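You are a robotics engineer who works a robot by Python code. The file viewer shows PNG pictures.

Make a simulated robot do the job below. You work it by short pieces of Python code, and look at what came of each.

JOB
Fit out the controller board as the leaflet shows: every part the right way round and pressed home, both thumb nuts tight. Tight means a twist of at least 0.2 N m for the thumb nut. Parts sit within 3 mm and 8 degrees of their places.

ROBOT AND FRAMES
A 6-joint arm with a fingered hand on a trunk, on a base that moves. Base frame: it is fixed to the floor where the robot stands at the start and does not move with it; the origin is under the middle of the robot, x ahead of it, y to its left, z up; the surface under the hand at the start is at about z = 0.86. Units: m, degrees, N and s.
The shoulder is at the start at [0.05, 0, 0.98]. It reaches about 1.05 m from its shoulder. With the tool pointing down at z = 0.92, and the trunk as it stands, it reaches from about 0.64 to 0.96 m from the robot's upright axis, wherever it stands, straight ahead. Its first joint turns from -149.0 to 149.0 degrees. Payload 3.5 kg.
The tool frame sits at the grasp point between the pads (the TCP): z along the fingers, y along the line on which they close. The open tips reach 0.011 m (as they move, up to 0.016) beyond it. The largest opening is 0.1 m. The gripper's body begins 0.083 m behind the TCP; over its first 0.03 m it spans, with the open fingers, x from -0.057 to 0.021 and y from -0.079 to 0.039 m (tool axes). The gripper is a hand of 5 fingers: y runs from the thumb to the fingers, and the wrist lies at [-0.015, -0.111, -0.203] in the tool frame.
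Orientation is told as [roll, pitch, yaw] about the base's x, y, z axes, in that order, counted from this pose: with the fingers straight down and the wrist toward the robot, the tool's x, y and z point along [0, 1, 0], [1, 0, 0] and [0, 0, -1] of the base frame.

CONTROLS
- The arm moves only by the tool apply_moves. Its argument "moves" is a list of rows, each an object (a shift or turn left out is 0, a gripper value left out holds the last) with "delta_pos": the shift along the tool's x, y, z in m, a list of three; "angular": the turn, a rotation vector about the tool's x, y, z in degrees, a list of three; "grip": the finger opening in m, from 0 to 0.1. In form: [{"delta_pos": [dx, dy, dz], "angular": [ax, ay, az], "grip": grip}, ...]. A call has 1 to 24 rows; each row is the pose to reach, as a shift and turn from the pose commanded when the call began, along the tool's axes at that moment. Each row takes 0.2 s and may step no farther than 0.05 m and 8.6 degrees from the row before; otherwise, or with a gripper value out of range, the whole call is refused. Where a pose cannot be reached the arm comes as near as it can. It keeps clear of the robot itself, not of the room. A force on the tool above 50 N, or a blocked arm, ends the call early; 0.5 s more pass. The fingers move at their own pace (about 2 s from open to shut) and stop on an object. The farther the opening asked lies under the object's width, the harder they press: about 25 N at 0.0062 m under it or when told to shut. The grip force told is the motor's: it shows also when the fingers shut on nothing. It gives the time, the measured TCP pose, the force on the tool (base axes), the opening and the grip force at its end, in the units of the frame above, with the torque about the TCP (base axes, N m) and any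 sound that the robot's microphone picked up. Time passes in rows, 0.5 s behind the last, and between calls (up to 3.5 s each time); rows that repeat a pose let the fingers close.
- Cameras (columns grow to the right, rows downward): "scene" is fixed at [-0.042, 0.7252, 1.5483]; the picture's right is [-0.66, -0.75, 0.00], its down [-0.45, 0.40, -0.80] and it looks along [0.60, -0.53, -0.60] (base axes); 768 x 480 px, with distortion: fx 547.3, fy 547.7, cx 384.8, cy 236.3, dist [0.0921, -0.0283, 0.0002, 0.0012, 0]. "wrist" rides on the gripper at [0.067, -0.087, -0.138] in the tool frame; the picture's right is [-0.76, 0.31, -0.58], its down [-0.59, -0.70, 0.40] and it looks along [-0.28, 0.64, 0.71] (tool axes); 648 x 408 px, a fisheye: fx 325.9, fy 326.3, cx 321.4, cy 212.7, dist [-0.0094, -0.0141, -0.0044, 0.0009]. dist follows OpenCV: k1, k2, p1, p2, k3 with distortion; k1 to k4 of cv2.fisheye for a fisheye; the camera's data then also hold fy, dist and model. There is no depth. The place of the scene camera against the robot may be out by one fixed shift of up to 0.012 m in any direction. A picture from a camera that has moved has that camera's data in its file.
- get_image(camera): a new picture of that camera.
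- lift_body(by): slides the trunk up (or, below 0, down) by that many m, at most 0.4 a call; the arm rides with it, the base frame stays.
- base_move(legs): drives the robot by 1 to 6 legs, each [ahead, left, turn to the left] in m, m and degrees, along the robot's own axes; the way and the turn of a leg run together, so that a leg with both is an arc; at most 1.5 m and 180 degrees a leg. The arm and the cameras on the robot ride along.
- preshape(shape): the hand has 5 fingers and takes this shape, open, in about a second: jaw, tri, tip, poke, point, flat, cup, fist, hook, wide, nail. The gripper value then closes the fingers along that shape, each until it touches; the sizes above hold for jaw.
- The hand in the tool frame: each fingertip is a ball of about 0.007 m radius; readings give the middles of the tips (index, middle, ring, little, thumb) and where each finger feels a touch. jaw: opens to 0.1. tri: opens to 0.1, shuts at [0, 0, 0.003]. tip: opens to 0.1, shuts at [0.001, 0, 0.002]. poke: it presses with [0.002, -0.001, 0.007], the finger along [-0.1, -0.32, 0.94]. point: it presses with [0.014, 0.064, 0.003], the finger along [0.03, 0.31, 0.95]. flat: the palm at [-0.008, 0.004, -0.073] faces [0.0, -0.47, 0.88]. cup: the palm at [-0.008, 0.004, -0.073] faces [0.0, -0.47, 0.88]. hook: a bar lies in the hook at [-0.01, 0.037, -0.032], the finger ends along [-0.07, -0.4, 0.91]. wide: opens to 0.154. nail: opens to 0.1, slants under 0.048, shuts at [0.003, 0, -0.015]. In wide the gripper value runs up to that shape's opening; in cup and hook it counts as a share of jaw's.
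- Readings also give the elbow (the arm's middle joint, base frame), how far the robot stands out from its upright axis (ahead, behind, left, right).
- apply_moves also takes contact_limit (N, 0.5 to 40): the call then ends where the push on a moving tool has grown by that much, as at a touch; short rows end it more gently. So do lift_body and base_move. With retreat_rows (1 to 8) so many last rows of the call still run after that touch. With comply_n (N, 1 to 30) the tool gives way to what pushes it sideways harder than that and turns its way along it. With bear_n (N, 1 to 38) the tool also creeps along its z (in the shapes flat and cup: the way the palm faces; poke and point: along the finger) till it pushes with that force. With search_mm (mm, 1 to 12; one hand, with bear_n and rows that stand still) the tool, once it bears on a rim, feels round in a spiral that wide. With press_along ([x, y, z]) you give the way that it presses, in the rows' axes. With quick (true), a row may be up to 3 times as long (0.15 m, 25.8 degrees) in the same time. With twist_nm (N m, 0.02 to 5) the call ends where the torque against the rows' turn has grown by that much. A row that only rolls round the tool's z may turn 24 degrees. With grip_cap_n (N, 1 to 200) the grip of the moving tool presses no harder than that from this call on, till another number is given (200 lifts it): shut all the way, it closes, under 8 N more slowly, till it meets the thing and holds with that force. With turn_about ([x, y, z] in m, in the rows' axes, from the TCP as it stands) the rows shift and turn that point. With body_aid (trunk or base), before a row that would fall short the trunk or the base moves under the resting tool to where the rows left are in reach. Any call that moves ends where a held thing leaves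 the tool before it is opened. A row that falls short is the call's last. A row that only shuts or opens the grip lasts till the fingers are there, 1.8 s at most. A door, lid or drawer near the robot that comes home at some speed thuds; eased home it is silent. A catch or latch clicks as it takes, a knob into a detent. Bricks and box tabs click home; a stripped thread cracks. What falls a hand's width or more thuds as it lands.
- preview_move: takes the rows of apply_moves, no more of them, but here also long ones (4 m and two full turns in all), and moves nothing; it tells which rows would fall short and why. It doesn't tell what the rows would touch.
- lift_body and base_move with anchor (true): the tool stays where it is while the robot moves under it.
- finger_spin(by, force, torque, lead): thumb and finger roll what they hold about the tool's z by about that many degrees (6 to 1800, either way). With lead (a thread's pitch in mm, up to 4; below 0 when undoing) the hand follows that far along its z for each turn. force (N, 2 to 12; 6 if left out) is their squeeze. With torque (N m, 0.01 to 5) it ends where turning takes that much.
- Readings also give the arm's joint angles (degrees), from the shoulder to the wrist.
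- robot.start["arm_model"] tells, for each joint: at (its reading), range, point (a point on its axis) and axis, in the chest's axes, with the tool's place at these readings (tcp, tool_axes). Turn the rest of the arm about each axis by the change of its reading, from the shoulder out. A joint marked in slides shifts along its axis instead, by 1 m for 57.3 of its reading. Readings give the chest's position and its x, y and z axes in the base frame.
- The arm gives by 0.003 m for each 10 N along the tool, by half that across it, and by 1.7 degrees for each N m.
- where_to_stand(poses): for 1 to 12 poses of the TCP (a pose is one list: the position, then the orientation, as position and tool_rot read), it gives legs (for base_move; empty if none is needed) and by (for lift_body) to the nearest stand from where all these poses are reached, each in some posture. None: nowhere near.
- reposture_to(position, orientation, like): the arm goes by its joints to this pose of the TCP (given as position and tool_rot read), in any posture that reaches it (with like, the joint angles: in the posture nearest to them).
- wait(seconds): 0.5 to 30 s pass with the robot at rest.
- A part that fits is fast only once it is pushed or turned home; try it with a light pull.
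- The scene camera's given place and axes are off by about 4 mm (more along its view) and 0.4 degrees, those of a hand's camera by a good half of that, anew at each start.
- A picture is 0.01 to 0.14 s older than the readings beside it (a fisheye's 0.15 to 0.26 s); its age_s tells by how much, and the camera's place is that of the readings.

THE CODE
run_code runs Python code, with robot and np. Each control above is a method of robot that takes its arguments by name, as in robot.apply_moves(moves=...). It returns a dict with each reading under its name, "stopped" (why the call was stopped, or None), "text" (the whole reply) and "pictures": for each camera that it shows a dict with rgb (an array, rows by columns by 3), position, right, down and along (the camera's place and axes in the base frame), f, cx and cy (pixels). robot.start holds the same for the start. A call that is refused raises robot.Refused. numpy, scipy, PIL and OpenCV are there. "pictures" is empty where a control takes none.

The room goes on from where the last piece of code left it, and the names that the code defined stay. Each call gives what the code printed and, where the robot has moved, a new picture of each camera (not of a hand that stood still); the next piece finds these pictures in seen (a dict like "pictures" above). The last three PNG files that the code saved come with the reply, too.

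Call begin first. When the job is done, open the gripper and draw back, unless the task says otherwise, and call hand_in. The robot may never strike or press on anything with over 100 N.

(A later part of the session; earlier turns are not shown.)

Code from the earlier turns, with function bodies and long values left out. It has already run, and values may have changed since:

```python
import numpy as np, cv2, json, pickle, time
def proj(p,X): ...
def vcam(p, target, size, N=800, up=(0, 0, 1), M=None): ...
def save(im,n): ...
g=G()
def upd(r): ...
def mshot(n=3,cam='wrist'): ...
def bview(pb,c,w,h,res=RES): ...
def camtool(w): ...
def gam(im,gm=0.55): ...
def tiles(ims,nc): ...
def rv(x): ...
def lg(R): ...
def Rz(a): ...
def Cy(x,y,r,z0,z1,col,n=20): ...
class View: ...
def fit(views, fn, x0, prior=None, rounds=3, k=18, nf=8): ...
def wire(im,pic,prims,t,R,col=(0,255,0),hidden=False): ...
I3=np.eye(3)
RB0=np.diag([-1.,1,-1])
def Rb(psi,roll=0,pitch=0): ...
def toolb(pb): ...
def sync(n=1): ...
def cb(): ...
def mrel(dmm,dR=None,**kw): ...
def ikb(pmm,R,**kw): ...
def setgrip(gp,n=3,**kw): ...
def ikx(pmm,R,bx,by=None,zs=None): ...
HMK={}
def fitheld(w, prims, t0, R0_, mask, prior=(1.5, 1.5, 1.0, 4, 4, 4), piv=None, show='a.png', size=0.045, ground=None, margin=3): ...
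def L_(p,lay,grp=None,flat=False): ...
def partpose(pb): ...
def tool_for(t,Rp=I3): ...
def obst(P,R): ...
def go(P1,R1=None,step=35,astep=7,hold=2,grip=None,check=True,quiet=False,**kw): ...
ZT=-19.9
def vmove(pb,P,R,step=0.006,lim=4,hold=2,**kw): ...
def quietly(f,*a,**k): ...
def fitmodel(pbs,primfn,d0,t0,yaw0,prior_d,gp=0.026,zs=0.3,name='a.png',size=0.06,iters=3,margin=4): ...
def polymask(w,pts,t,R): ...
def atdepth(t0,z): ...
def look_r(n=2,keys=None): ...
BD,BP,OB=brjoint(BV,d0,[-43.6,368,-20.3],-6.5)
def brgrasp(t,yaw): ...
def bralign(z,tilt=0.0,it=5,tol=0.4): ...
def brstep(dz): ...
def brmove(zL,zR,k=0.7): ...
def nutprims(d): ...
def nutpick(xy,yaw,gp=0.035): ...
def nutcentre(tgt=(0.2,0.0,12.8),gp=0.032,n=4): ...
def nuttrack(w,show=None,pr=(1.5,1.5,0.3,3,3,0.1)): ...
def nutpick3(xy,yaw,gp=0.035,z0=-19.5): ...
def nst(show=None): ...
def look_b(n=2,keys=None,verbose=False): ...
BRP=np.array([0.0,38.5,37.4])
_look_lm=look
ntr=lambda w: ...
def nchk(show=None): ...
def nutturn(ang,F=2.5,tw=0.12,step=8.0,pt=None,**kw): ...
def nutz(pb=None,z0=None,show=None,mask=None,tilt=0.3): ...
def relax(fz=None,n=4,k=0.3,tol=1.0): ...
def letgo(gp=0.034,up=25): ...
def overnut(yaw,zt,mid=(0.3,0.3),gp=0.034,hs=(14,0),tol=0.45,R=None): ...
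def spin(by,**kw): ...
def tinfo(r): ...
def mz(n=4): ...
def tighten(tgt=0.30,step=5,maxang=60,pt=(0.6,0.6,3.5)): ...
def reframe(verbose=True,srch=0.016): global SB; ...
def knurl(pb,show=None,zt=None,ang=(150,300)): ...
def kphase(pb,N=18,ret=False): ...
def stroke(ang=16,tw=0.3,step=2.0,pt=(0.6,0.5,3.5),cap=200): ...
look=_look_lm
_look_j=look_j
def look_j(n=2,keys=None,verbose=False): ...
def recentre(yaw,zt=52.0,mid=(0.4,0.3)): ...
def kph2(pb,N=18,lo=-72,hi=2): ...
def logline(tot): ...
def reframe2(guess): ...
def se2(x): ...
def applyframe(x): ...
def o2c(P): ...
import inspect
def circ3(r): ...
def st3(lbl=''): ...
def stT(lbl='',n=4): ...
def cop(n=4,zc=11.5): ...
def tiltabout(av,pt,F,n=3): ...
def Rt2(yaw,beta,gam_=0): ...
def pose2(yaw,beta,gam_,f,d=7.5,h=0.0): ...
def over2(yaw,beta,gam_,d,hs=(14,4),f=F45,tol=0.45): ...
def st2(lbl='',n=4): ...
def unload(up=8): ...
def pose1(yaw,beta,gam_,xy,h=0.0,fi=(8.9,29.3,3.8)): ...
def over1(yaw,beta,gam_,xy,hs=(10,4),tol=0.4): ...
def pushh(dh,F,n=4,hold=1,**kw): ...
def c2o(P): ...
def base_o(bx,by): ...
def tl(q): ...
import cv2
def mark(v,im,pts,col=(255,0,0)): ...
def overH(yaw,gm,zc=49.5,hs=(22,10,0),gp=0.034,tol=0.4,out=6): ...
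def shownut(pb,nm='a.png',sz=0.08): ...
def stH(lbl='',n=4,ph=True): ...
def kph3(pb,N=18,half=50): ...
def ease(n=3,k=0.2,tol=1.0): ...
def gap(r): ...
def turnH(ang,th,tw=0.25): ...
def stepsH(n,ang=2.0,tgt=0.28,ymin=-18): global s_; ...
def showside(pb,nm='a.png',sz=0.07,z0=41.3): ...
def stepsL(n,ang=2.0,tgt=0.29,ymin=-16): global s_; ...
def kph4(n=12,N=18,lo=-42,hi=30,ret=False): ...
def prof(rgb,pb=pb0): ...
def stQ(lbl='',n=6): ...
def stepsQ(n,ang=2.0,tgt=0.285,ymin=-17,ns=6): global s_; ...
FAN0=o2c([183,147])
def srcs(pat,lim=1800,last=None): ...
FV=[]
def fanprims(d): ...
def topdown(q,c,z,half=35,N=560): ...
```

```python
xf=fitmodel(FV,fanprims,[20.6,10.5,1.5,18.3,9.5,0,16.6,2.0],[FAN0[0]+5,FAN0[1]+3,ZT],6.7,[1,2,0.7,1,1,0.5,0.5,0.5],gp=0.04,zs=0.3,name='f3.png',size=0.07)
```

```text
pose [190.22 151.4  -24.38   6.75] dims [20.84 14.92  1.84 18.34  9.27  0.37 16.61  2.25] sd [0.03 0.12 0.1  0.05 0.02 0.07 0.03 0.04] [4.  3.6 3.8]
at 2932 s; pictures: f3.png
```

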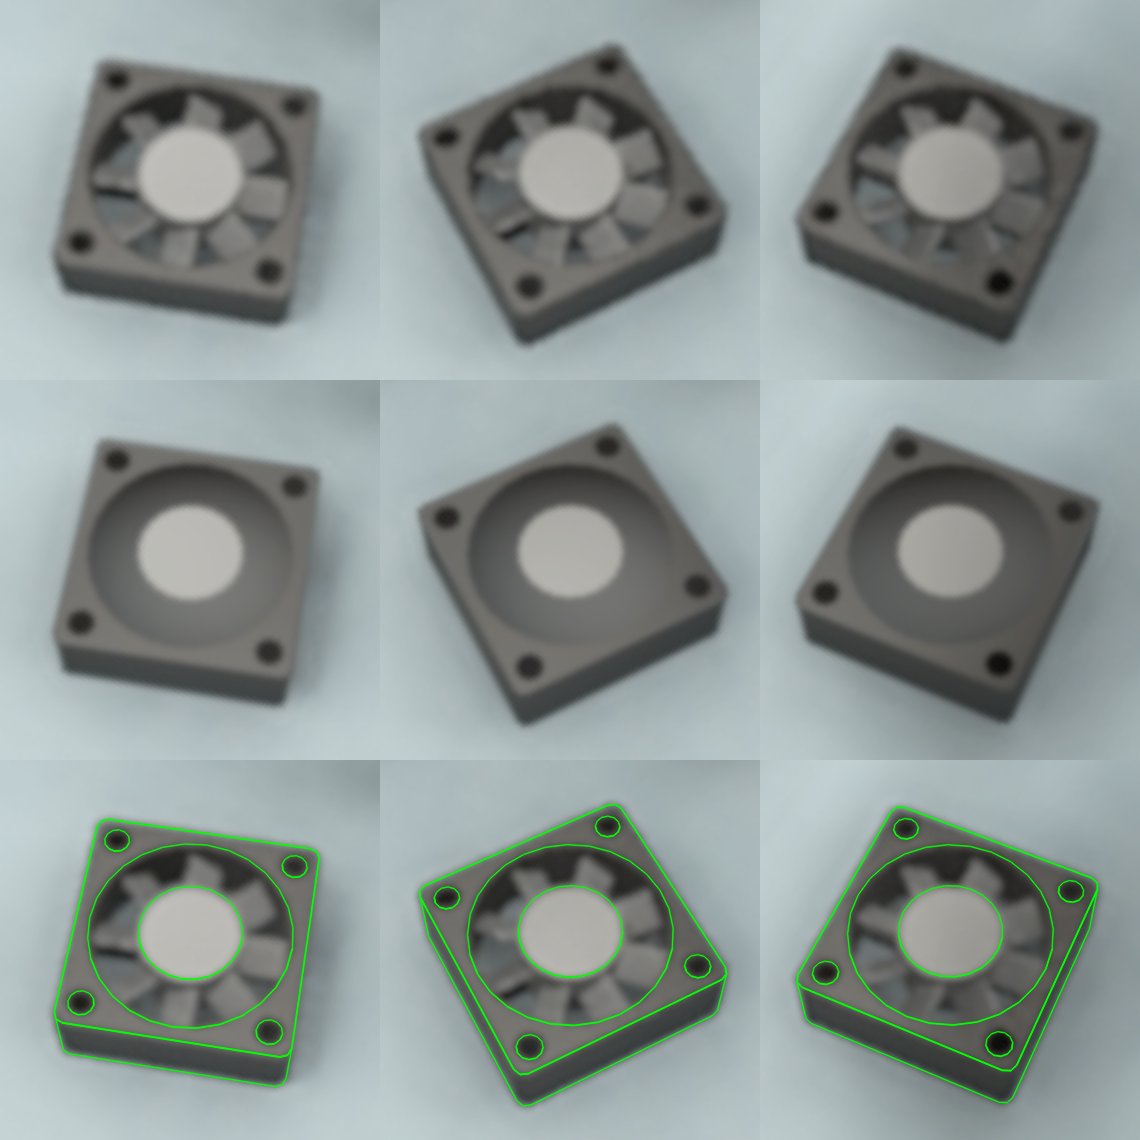

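```python
sc=16.45/16.61; FD=np.array([20.84*sc,14.7,1.8,18.34*sc,9.27*sc,0.35,16.45,2.15]); FAN=fanprims(FD)
b=o2c([290,-586])
for P,y in (([190,151,-7],7),([0,38.5,53],0),([0,38.5,90],0),([100,90,100],0)): print(P,ikx(np.array(P,float),Rb(y),b[0],b[1]))
go(np.array([190.,110,110]),Rb(-20),quiet=True); go(np.array([-20.,80,125]),Rb(0),quiet=True)
base_o(290,-586)
```

```text
[190, 151, -7] {'yaw': 7.9, 'el': -11.7, 'L': 0.593, 'bend': 41.5, 'ok': True}
[0, 38.5, 53] {'yaw': 31.5, 'el': -6.2, 'L': 0.557, 'bend': 54.7, 'ok': True}
[0, 38.5, 90] {'yaw': 31.5, 'el': -2.4, 'L': 0.554, 'bend': 58.2, 'ok': True}
[100, 90, 100] {'yaw': 19.8, 'el': -1.4, 'L': 0.55, 'bend': 55.1, 'ok': True}
leg [ 0.002 -0.301  0.   ] 0
base [ 290. -585.] [0.0329, -0.2281, 19.2] tool [279.   99.9 125.5]
at 2937 s; pictures: scene, wrist
```

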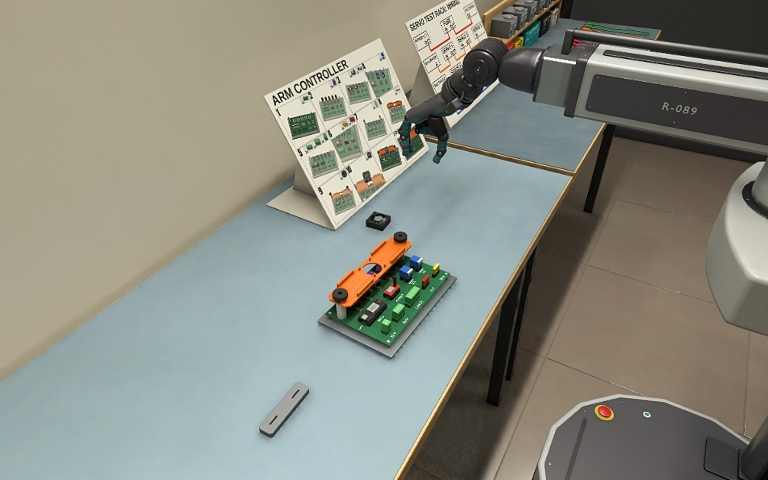

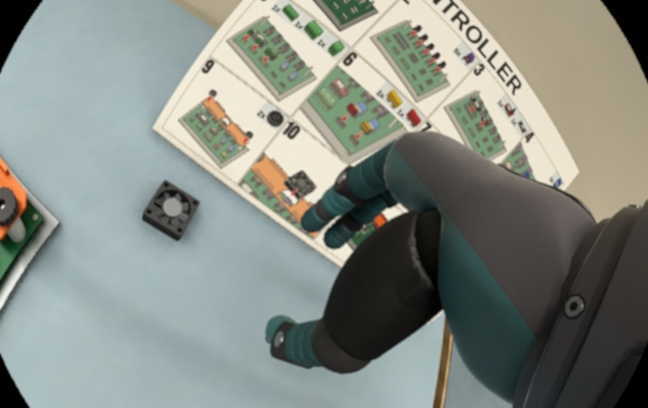

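```python
PV=[]; T=np.array([0.,38.5,45]); g.joff=np.zeros(3)
go(np.array([100.,80,115]),Rb(0),quiet=True)
for P,y in (([20,42,85],50),([25,35,80],-35),([0,38.5,85],0),([0,38.5,66],0)):
    P=np.array(P,float); print(ikb(P,Rb(y)))
    try:
        go(np.r_[P[:2],max(P[2],85)],Rb(y),quiet=True); go(P,Rb(y),quiet=True)
    except RuntimeError as e: print(e); continue
    q=_look_j(2); q=_look_j(6,verbose=True); q2=_look_lm(4); print(q2['ok'],((q2['position']-q['position'])*1e3).round(2)); PV.append((q,q2))
ims=[]
for q,q2 in PV:
    im=gam(topdown(q,[0,38.5],45.4,half=30,N=480),0.9).copy()
    for sx in (-1,1):
        for sy in (-1,1): cv2.circle(im,(int(round(239.5+sx*16.5*8)),int(round(239.5-sy*16.5*8))),12,(0,0,255),1)
    ims.append(im)
save(tiles(ims,2),'p1.png')
```

```text
{'yaw': 19.4, 'el': -3.0, 'L': 0.554, 'bend': 54.8, 'ok': True}
joint [-1.73 -0.21 -1.23 -0.19 -0.15  0.14] sd [0.16 0.2  0.24 0.13 0.12 0.05] 170 ['BL', 'MCU', 'RADIO', 'ANT', 'K1', 'V12', 'BUS', 'LIM', 'A10']
True [ 0.36 -1.02 -0.43]
{'yaw': 34.0, 'el': -3.3, 'L': 0.585, 'bend': 76.9, 'ok': True}
joint [-0.36  1.82 -0.52  0.17 -0.15  0.16] sd [0.19 0.19 0.28 0.16 0.13 0.06] 155 ['BR', 'MCU', 'RADIO', 'K1']
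False [ 0.62 -1.13  0.88]
{'yaw': 31.1, 'el': -3.0, 'L': 0.553, 'bend': 57.6, 'ok': True}
joint [-1.2   0.94 -1.89 -0.07 -0.13 -0.  ] sd [0.2  0.21 0.23 0.15 0.14 0.05] 128 ['BL', 'MCU', 'RADIO', 'K1', 'V12', 'BUS']
True [ 0.44 -0.41  0.04]
{'yaw': 31.1, 'el': -4.9, 'L': 0.554, 'bend': 55.8, 'ok': True}
joint [-1.22  0.92 -0.12 -0.01 -0.08  0.  ] sd [0.16 0.16 0.2  0.14 0.14 0.05] 116 ['BL', 'MCU', 'RADIO', 'K1', 'V12', 'BUS']
True [ 0.24 -0.08 -0.06]
at 2950 s; pictures: scene, wrist, p1.png
```

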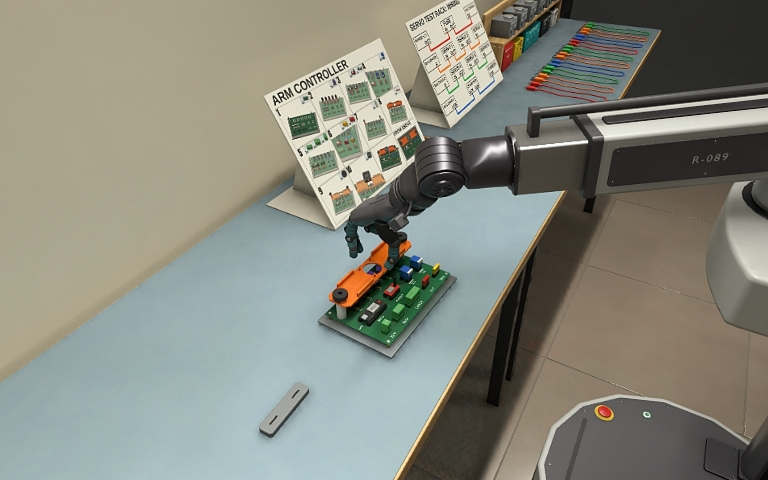

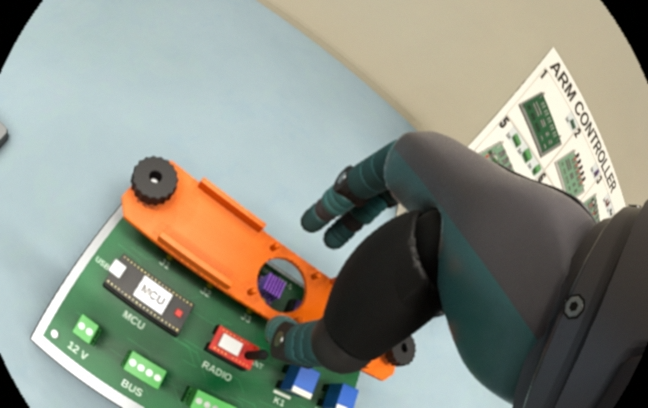

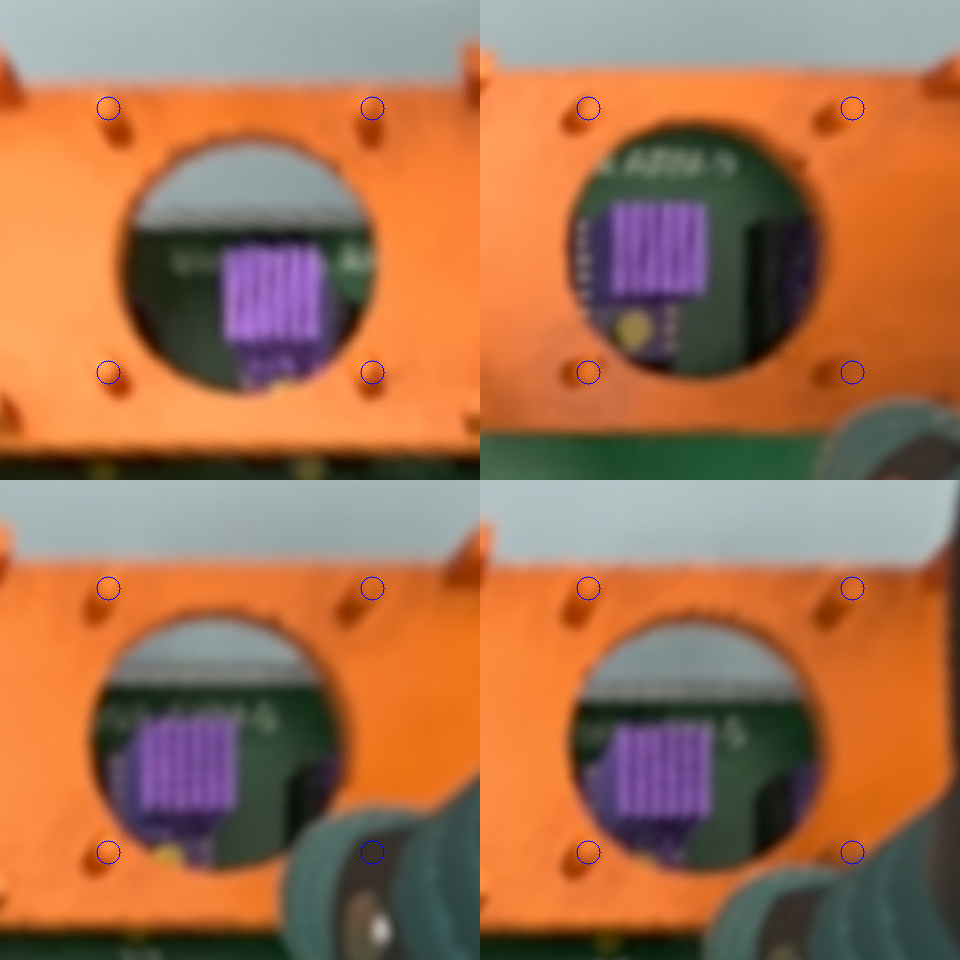

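```python
ims=[]
for q,q2 in PV:
    for sx,sy in ((-1,1),(1,1),(-1,-1),(1,-1)):
        c=[sx*16.5,38.5+sy*16.5]; im=topdown(q,c,40.0,half=7,N=280).astype(float); gch=im[...,1]+0.5*im[...,0]; gch=(gch-gch.min())/(np.percentile(gch,97)-gch.min()+1e-6); im=np.dstack([np.clip(gch*255,0,255).astype(np.uint8)]*3).copy()
        cv2.circle(im,(140,140),30,(255,0,0),1); C=q['position']*1e3; top=np.array(c)+(np.array(c)-C[:2])*5.5/(C[2]-45.5); cv2.circle(im,(int(140+(top[0]-c[0])*20),int(140-(top[1]-c[1])*20)),31,(0,160,255),1); ims.append(im)
save(tiles(ims,4),'p2.png'); print(BD,BRP)
```

```text
[105.3802  23.2714   2.3283   8.1644  28.411   74.8518   3.8035  10.2825  17.2769  95.303    3.4154  16.5      1.5      8.       0.2393] [ 0.  38.5 37.4]
at 2950 s; pictures: p2.png
```

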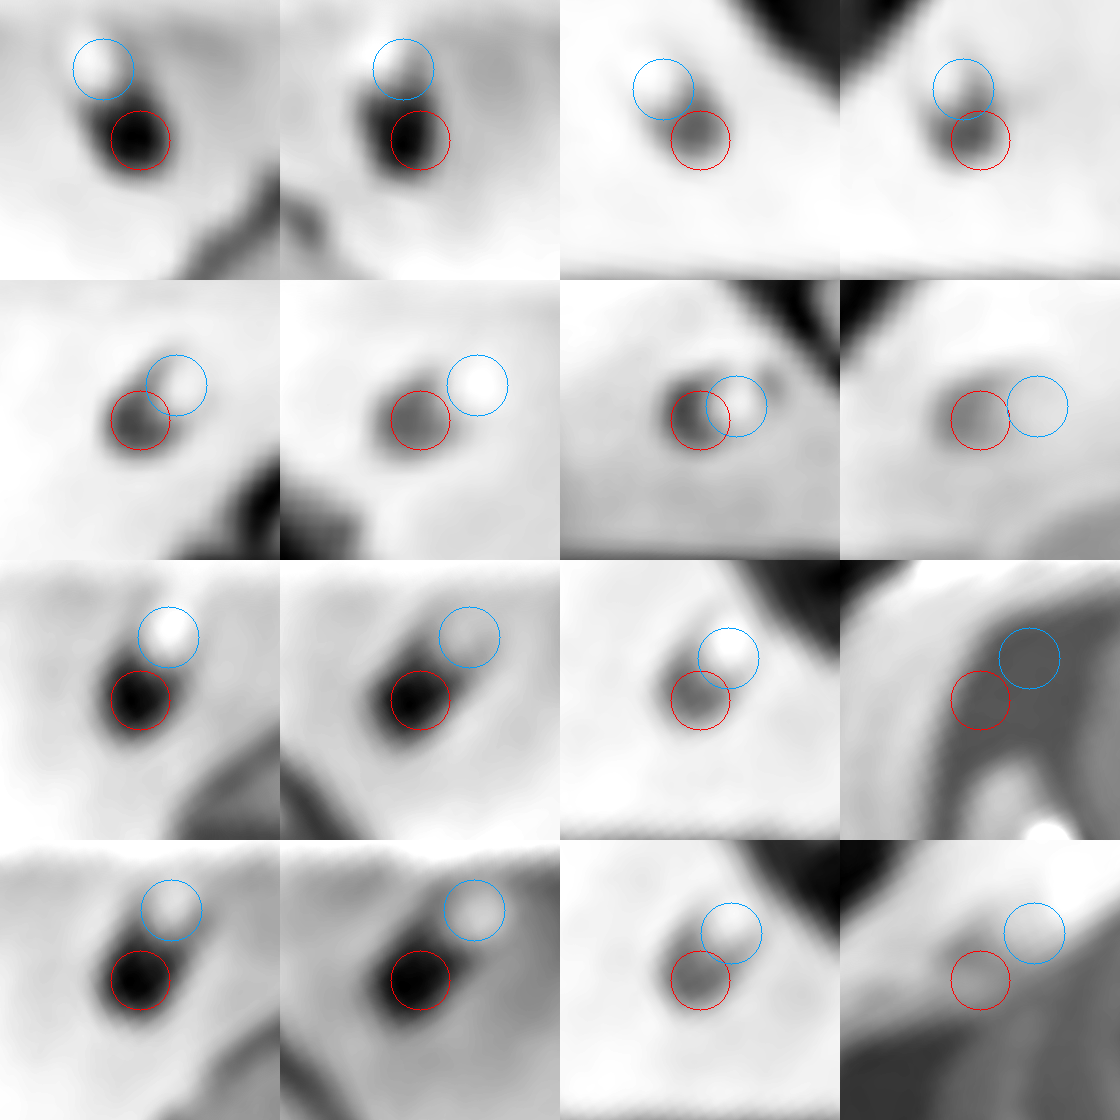

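```python
sc=16.3/16.61; FD=np.array([20.84*sc,14.92*sc,1.8,18.34*sc,9.27*sc,0.35,16.3,2.2]); FAN=fanprims(FD)
FT=np.array([-0.25,38.55,39.9])
def fanfit(pb,t0,yaw0,zs=2.0,show=None,mask=None,tilt=0.3):
    m=(handcol2(pb) if mask is None else mask); t0=np.array(t0,float)
    fn=lambda x:(FAN,(t0+x[:3])*1e-3,rv([x[4],x[5],0])@Rz(yaw0+x[3])); x=np.zeros(6)
    for k in range(3):
        vs=[View(pb,*fn(x),margin=5 if k==0 else 3,mask=m,ground=None)]; x,sd,e=fit(vs,fn,x,prior=[4,4,zs,6,tilt,tilt],rounds=2)
    _,t_,R_=fn(x); p,Rt=toolb(pb); print('fan',(t_*1e3).round(2),'yaw %.2f'%(yaw0+x[3]),'sd',sd.round(2),np.round(e,1),'| in tool',(Rt.T@(t_-p)*1e3).round(2),lg(Rt.T@R_@RB0).round(1))
    if show:
        v=vcam(pb,t_+[0,0,0.008],0.085,600); q=dict(pb); im=pb['rgb'].copy(); im[m]=im[m]*0.6+np.array([60,0,0]); q['rgb']=im
        save(np.hstack([gam(v['rgb'],0.6),wire(gam(vcam(q,t_+[0,0,0.008],0.085,600)['rgb'],0.6),v,FAN,t_,R_)]),show)
    return t_*1e3,yaw0+x[3]
def handcol2(w):
    """teal fingers by colour plus the fixed body of the hand"""
    im=w['rgb'].astype(int); r_,g_,b_=im[...,0],im[...,1],im[...,2]
    m=((g_-r_>12)&(g_<135)&(b_>g_-16)&(b_<g_+12)&(g_-r_>0.22*g_)); m[:,:255]=False; m[:135]=False
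    m=cv2.morphologyEx(m.astype(np.uint8),cv2.MORPH_OPEN,np.ones((2,2),np.uint8))
    return (cv2.dilate(m,np.ones((5,5),np.uint8))>0)|g.fbody
w=mshot(3); im=w['rgb'].astype(int); body=((im.max(2)<70)); body[:,:318]=False; body[:200]=False; body=cv2.morphologyEx(body.astype(np.uint8),cv2.MORPH_OPEN,np.ones((5,5),np.uint8)); g.fbody=cv2.dilate(body,np.ones((7,7),np.uint8))>0
tF=np.array([190.,151.,ZT]); yF=6.75
R=Rb(yF); P=tF+[0,0,13.2]-R@[0.2,-0.3,0]
go(np.array([0,38.5,100.]),Rb(0),quiet=True); go(np.r_[P[:2],100],R,quiet=True); print(obst(P,R),obst(P+[0,0,35],R)); go(P+[0,0,38],R,quiet=True)
pb=look_r(4); tF,yF=fanfit(pb,tF,yF,show='f4.png')
```

```text
7.3722077534164185 24.424207753416415
fan [188.95 151.52 -19.76] yaw 6.91 sd [0.07 0.14 0.24 0.1  0.19 0.19] [4.3] | in tool [ 1.55  0.35 51.03] [ 0.   0.4 -0.3]
at 2954 s; pictures: scene, wrist, f4.png
```

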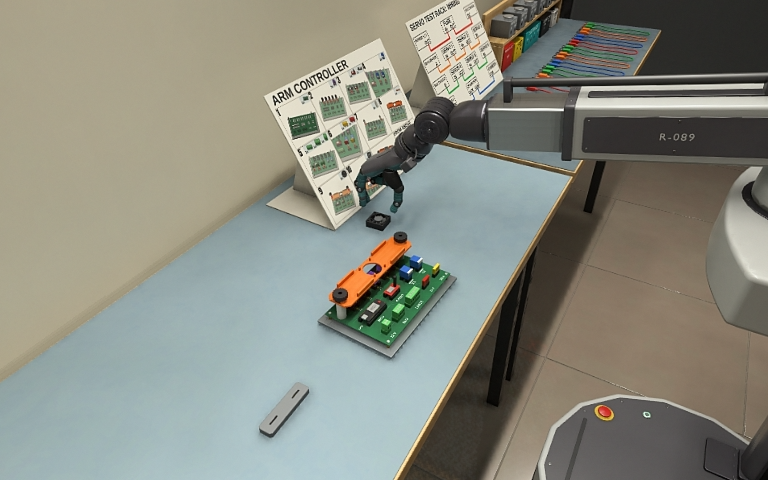

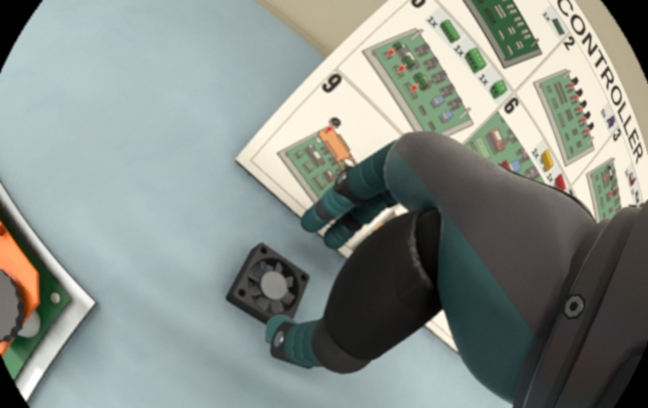

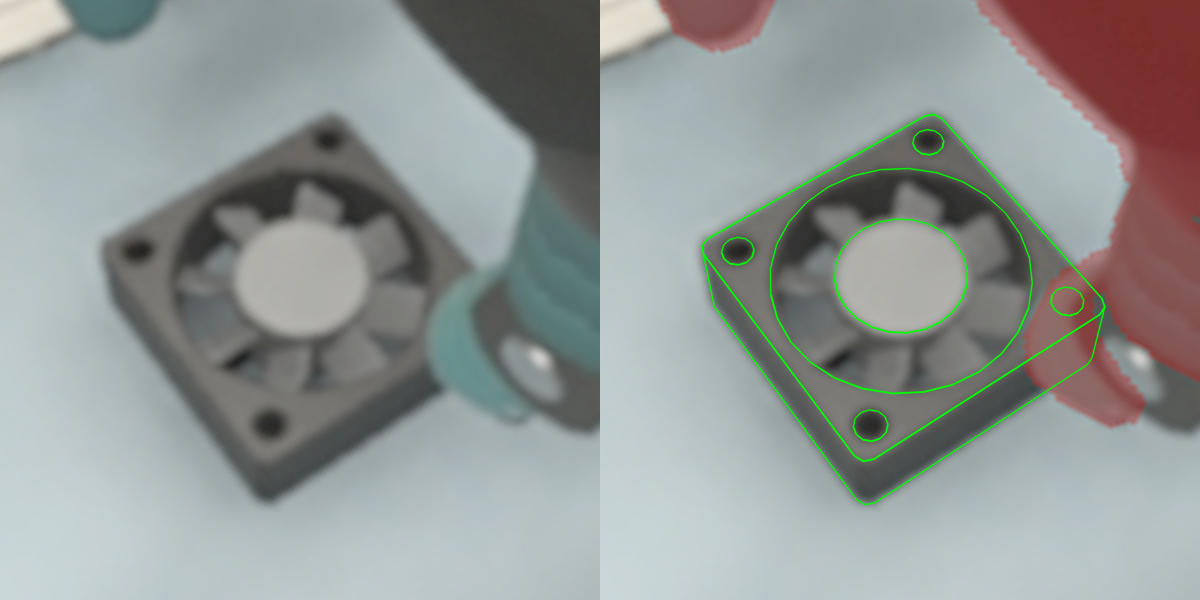

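```python
def handcol2(w):
    im=w['rgb'].astype(int); r_,g_,b_=im[...,0],im[...,1],im[...,2]
    m=((g_-r_>12)&(g_<135)&(b_>g_-16)&(b_<g_+12)&(g_-r_>0.22*g_)); m[:,:255]=False; m[:135]=False; m[375:]=False; m[:,400:]=False
    m=cv2.morphologyEx(m.astype(np.uint8),cv2.MORPH_OPEN,np.ones((2,2),np.uint8))
    ct=camtool(w); ut=proj(ct,w['ft'][4])[0]; v,u=np.nonzero(m); Pp=np.c_[u,v]; sel=np.linalg.norm(Pp-ut-[14,8],axis=1)<36
    if sel.sum()>5: cv2.fillConvexPoly(m,cv2.convexHull(Pp[sel].astype(np.int32)),1)
    m=cv2.morphologyEx(m,cv2.MORPH_CLOSE,np.ones((9,9),np.uint8))
    return (cv2.dilate(m,np.ones((5,5),np.uint8))>0)|g.fbody
r=setgrip(0.051,3); f=np.array(r['fingertips'])*1e3; print(f[[0,1,4]].round(1).tolist())
def fgrasp(tF,yF): R=Rb(yF); return np.array(tF)+[0,0,13.2]-R@[0.2,-0.3,0],R
P,R=fgrasp(tF,yF); r=vmove(pb,P+[0,0,16],R,lim=2); print(r['stopped'])
pb=look_r(4); tF,yF=fanfit(pb,tF,yF,zs=1.0)
P,R=fgrasp(tF,yF); r=vmove(pb,P+[0,0,2],R,step=0.003,lim=1.5); print(r['stopped'],tinfo(r))
pb=look_r(4); tF,yF=fanfit(pb,tF,yF,zs=1.0,show='f5.png')
```

```text
[[9.4, 31.9, 4.5], [-9.2, 32.7, 4.1], [1.1, -32.7, 3.4]]
None
fan [188.99 150.42 -20.5 ] yaw 6.82 sd [0.08 0.14 0.22 0.11 0.19 0.18] [3.9] | in tool [ 0.31 -1.14 29.5 ] [ 0.3  0.5 -0.2]
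None gf 0.2 w 52.8 F [ 0.4 -0.4 -0.4] M [0.0, -0.01, -0.02] touch [None, None, None]
fan [188.73 151.14 -20.17] yaw 6.87 sd [0.08 0.16 0.21 0.12 0.19 0.18] [4.2] | in tool [ 0.65 -0.47 15.02] [ 0.3  0.6 -0.3]
at 2957 s; pictures: scene, wrist, f5.png
```

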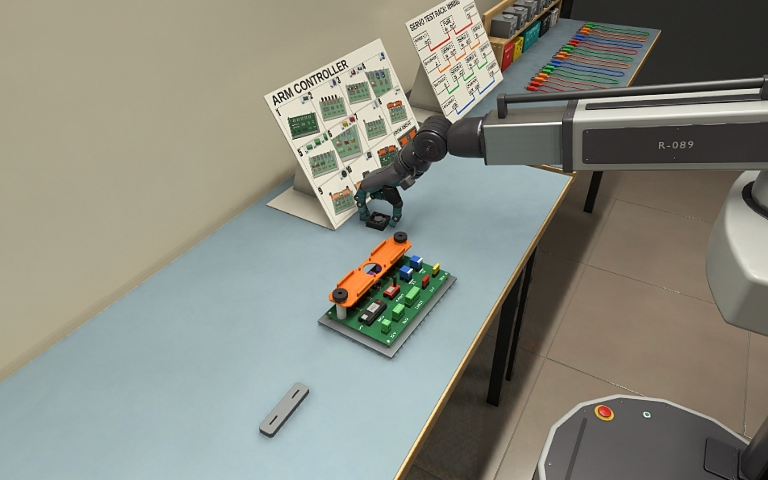

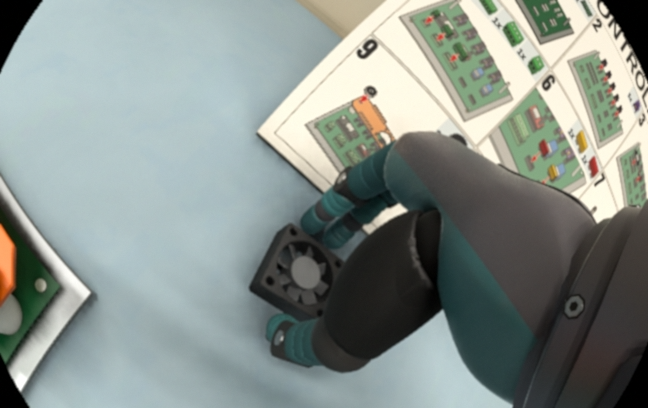

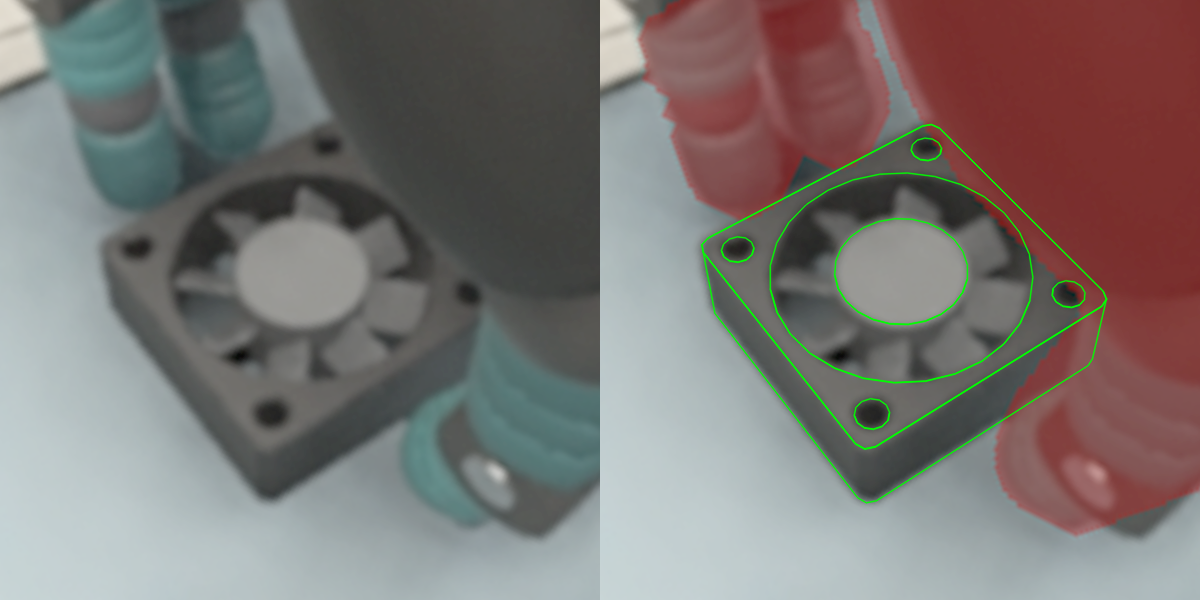

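```python
r=mrel(Rb(yF)@[0.3,0,0]+[0,0,-2.0],step=0.0007,hold=2,quiet=True,contact_limit=1.5); print(r['stopped'],tinfo(r))
r=setgrip(0.046,4); print(tinfo(r))
r=setgrip(0.0,6,grip_cap_n=8); print(tinfo(r))
for i in range(3):
    r=upd(robot.wait(seconds=0.7)); print(tinfo(r))
    if r['grasp_force']>6: break
sync(1); pb=look_r(4); tF,yF=fanfit(pb,tF,yF,zs=0.6,show='f6.png',tilt=2); p,Rt=toolb(pb)
g.tH=Rt.T@(tF-p*1e3); g.RH=Rt.T@Rz(yF); print((np.array(r['fingertips'])[[0,1,4]]*1e3).round(1).tolist())
```

```text
None gf 0.0 w 52.8 F [ 0.5 -0.8 -0.3] M [0.03, 0.02, 0.01] touch [None, None, None]
gf 0.0 w 46.0 F [-0.6 -0.  -0.7] M [-0.01, 0.01, 0.01] touch [None, None, None]
gf 7.7 w 37.9 F [-0.2 -0.3  0.1] M [-0.02, 0.01, 0.04] touch [[8.4, 18.8, 3.6], [-8.7, 20.1, 2.1], [-0.6, -22.7, 3.6]]
gf 7.7 w 37.9 F [-0.1  0.7 -0.5] M [-0.03, -0.03, -0.04] touch [[8.3, 18.9, 3.4], [-9.2, 20.4, 2.9], [0.0, -22.2, 3.2]]
fan [188.48 149.98 -19.47] yaw 7.83 sd [0.08 0.18 0.22 0.13 0.24 0.22] [4.6] | in tool [ 0.21 -1.12 13.17] [-0.   0.3 -1.3]
[[8.9, 24.4, 4.2], [-8.8, 24.4, 3.2], [-0.1, -27.3, 3.4]]
at 2963 s; pictures: scene, wrist, f6.png
```

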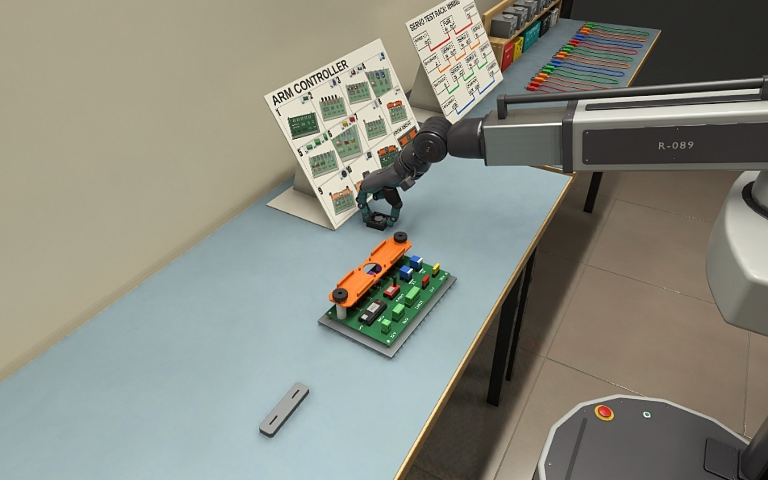

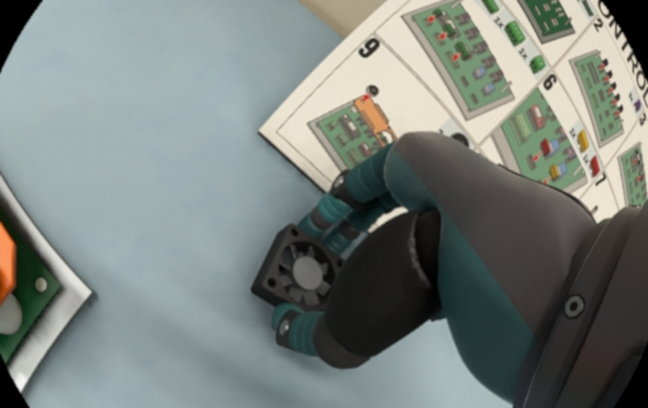

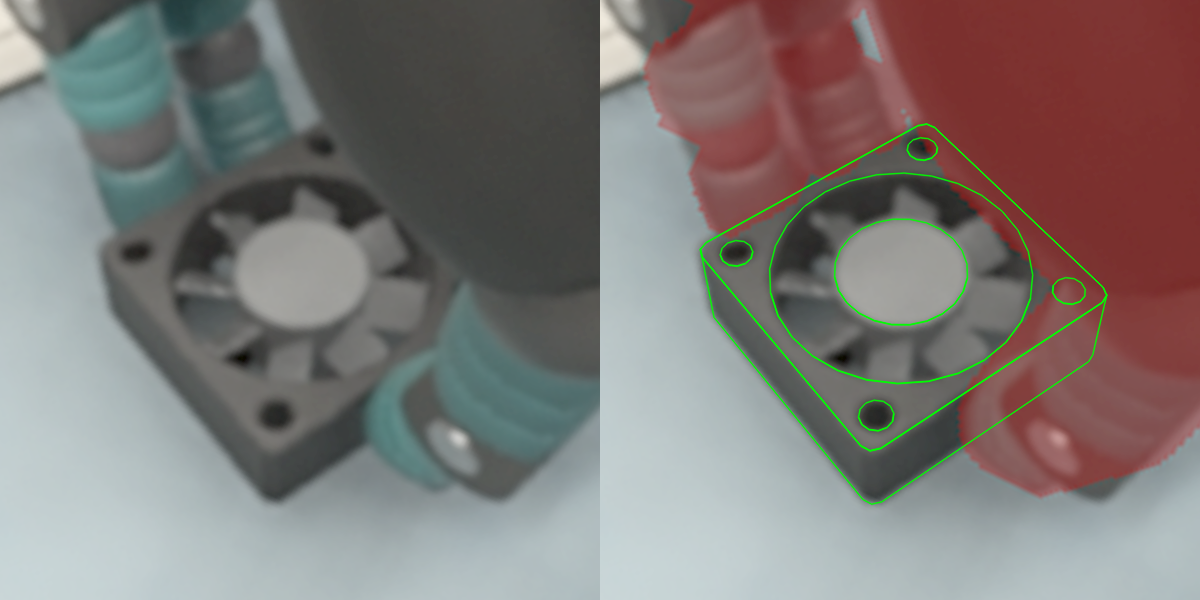

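```python
g.ref=(g.tH.copy(),g.RH.copy())
def ftrk(w,show=None,prior=(1.5,1.5,0.35,2,3,3)):
    g.tH,g.RH=fitheld(w,FAN,g.tH,g.RH,handcol2(w),prior=prior,show=show,piv=np.array([0.2,-1.2,3.3]),size=0.085)
r=mrel([0,0,6],step=0.0015,hold=1,quiet=True); print(tinfo(r),r['stopped']); ftrk(mshot(3))
r=mrel([0,-15,40],step=0.008,hold=1,quiet=True); print(tinfo(r),r['stopped']); sync(1); ftrk(mshot(3))
assert r['grasp_force']>5
go(np.array([180.,110,100]),quiet=True,step=20)
P,R=tool_for(FT+[0,0,45],I3); go(P,R,quiet=True,step=22,astep=4)
P,R=tool_for(FT+[0,0,22],I3); go(P,R,quiet=True,step=8)
w=mshot(4); ftrk(w,show='f7.png'); print(tinfo(g.r))
```

```text
gf 8.1 w 37.9 F [-0.1 -0.5  0.1] M [-0.03, -0.02, 0.0] touch [[9.1, 18.8, 4.0], [-8.3, 20.0, 2.9], [1.3, -22.0, 3.0]] None
held dx [0.17 0.08 0.1  0.54 0.75 0.81] sd [0.08 0.14 0.21 0.25 0.23 0.14] e [4.3] t [ 0.51 -1.14 13.27] rot vs nominal [ 0.4  0.7 -0.5]
gf 7.9 w 37.9 F [-0.6  0.4  0.2] M [-0.01, 0.01, 0.01] touch [[9.0, 18.9, 3.7], [-8.0, 20.5, 2.7], [1.0, -21.7, 3.2]] None
held dx [ 0.02  0.1   0.06 -0.    0.12 -0.17] sd [0.07 0.12 0.19 0.23 0.2  0.12] e [4.8] t [ 0.55 -1.04 13.33] rot vs nominal [ 0.4  0.8 -0.7]
resync [-2.6  1.1 -2.9]
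held dx [-0.01  0.13  0.1  -0.07 -0.36  0.13] sd [0.08 0.15 0.22 0.24 0.21 0.13] e [6.6] t [ 0.47 -0.89 13.43] rot vs nominal [ 0.4  0.5 -0.5]
gf 7.5 w 37.9 F [-0.4 -0.7  0.1] M [-0.02, 0.01, 0.02] touch [[8.5, 18.7, 3.6], [-8.0, 20.8, 2.8], [1.1, -20.9, 2.4]]
at 2971 s; pictures: scene, wrist, f7.png
```

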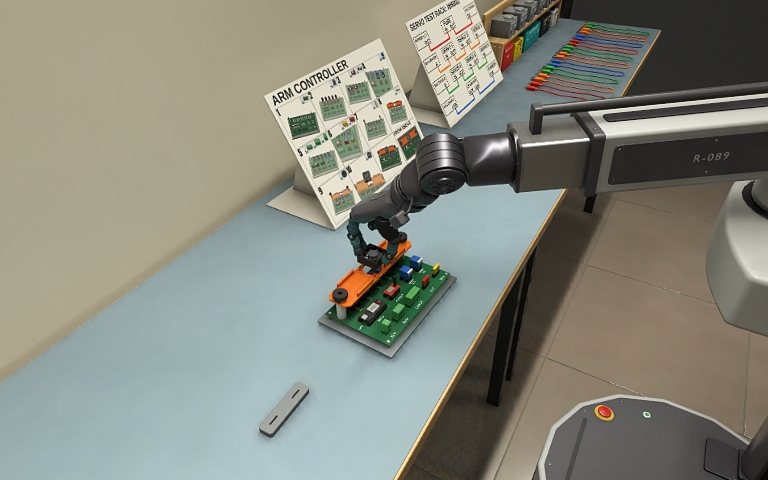

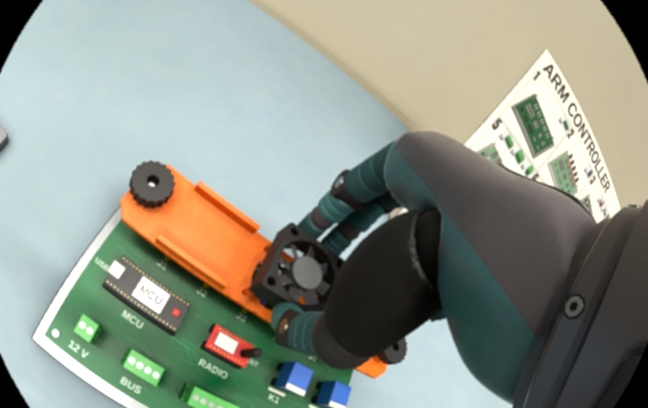

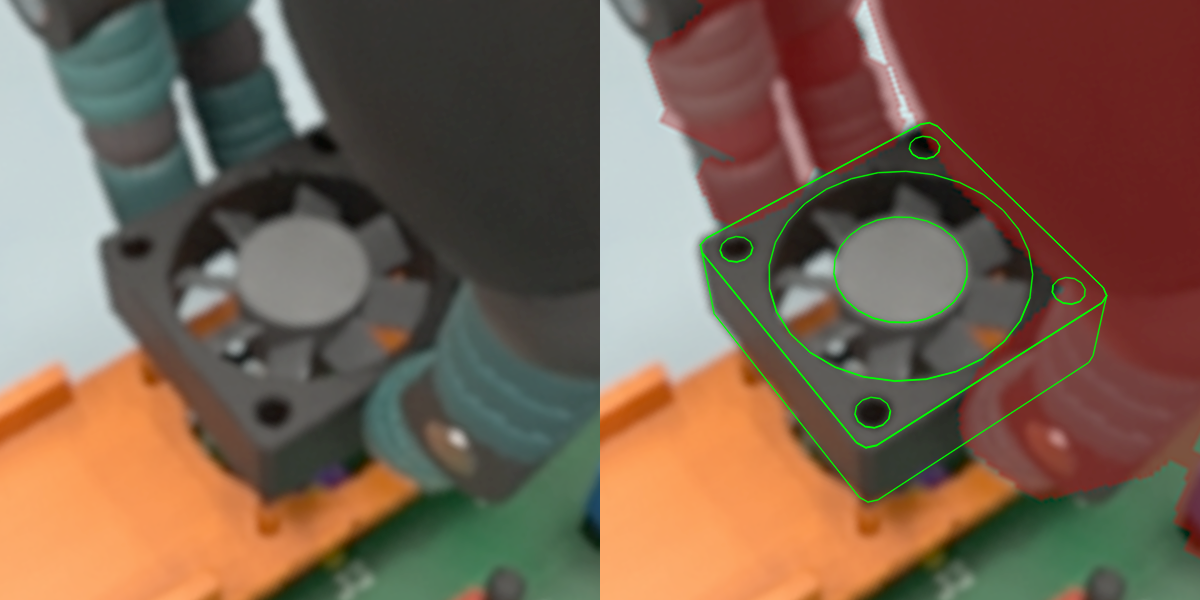

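```python
print(g.xmask)
xm_old=g.xmask
def fanmask(w):
    pts=[[sx*22.5,sy*22.5,z] for sx in (-1,1) for sy in (-1,1) for z in (-1,16)]
    return polymask(w,[pts],g.tH,g.RH)
g.xmask=fanmask
ZH=13.3
def fstate(n=3,show=None,verbose=False):
    pb=_look_j(n,verbose=verbose); w=dict(pb)
    g.tH=atdepth(g.tH,ZH)
    quietly(ftrk,g.lastw if 0 else mshot(n),show,(1.2,1.2,0.15,1.0,2,3))
    tp,Rq=partpose(pb); print('fan at',(tp-FT).round(2),'rot',lg(Rq).round(2),'| in hand',g.tH.round(2),lg(g.RH@RB0).round(1),pb['ok']); return pb,tp,Rq
def falign(h,tol=0.25,rtol=0.45,it=6):
    for i in range(it+1):
        pb,tp,Rq=fstate(); d=FT+[0,0,h]-tp; dr=lg(Rq.T)
        if (abs(d[:2]).max()<tol and abs(d[2])<0.8 and abs(dr[2])<rtol and abs(dr[:2]).max()<1.0) or i==it: return pb
        p,Rt=toolb(pb)
        if abs(dr[2])>rtol or abs(dr[:2]).max()>1.0:
            P,R=tool_for(FT+[0,0,h],I3); r=quietly(mrel,(P-p*1e3)*[0.85,0.85,1],dr*0.9,hold=3,quiet=True,step=0.004,contact_limit=2.5)
        else: r=quietly(mrel,d*(0.8 if abs(d).max()<1.5 else 1),None,hold=3,quiet=True,step=0.004,contact_limit=2.5)
        if r['stopped']: print('TOUCH',tinfo(r)); return fstate()[0]
_look_j(2); pb,tp,Rq=fstate(verbose=True)
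pb=falign(14,tol=0.6,it=2); pb=falign(8.8); pb,tp,Rq=fstate(4,verbose=True)
v=vcam(pb,(FT+[-8,-5,10])*1e-3,0.07,800); im=gam(v['rgb'],0.6)
pegs=[L_(Cy(sx*16.3,sy*16.3,1.8,0,5.6,(200,100,30),12),0,'p') for sx in (-1,1) for sy in (-1,1)]
save(np.hstack([im,wire(wire(im.copy(),v,pegs,FT*1e-3,I3),v,FAN,tp*1e-3,Rq)]),'f8.png')
```

```text
<function <lambda> at 0x7f1de8f08fe0>
joint [-0.09  0.36 -0.1  -0.14 -0.11  0.01] sd [0.19 0.2  0.24 0.16 0.14 0.06] 89 ['BL', 'MCU', 'RADIO', 'K1', 'V12', 'BUS']
fan at [ 0.03 -1.21 19.71] rot [-0.26 -0.18  0.07] | in hand [ 0.51 -0.97 13.33] [ 0.4  0.4 -0.5] True
fan at [ 0.03 -1.16 19.66] rot [-0.29 -0.17  0.07] | in hand [ 0.51 -0.97 13.33] [ 0.4  0.5 -0.5] True
fan at [ 0.49  0.48 14.71] rot [-0.   -0.43  1.18] | in hand [ 0.12 -0.92 13.35] [ 0.4  0.7 -1.6] True
fan at [-0.04 -0.18 14.4 ] rot [-0.49  0.23  0.4 ] | in hand [ 0.12 -0.95 13.35] [ 0.6  0.7 -1.7] True
fan at [-0.04 -0.22 14.43] rot [-0.47  0.22  0.39] | in hand [ 0.13 -0.95 13.35] [ 0.6  0.7 -1.6] True
fan at [-0.26  0.56  9.34] rot [-0.79  0.03 -0.42] | in hand [ 0.42 -1.03 13.3 ] [ 0.8  0.5 -0.8] True
fan at [-0.37  0.02  7.99] rot [-0.72 -0.02 -0.44] | in hand [ 0.4  -1.03 13.3 ] [ 0.8  0.5 -0.8] True
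fan at [0.36 0.3  8.87] rot [-0.77  0.01 -0.42] | in hand [ 0.42 -1.03 13.3 ] [ 0.8  0.5 -0.8] True
fan at [0.35 0.3  8.89] rot [-0.77 -0.02 -0.42] | in hand [ 0.41 -1.03 13.29] [ 0.8  0.5 -0.8] True
fan at [-0.36 -0.7   8.76] rot [-0.51 -0.65 -1.24] | in hand [ 0.2  -1.19 13.28] [ 0.6 -0.2 -0. ] True
fan at [-0.3  -0.28  9.63] rot [ 0.19 -0.44 -0.28] | in hand [ 0.2  -1.18 13.27] [ 0.6 -0.2  0. ] True
joint [-0.83 -0.41 -0.86 -0.22 -0.19 -0.  ] sd [0.18 0.17 0.25 0.17 0.17 0.06] 89 ['BL', 'MCU', 'RADIO', 'V12', 'BUS']
fan at [-0.31 -0.33  9.69] rot [ 0.22 -0.42 -0.27] | in hand [ 0.21 -1.19 13.27] [ 0.6 -0.2  0. ] True
at 2980 s; pictures: scene, wrist, f8.png
```

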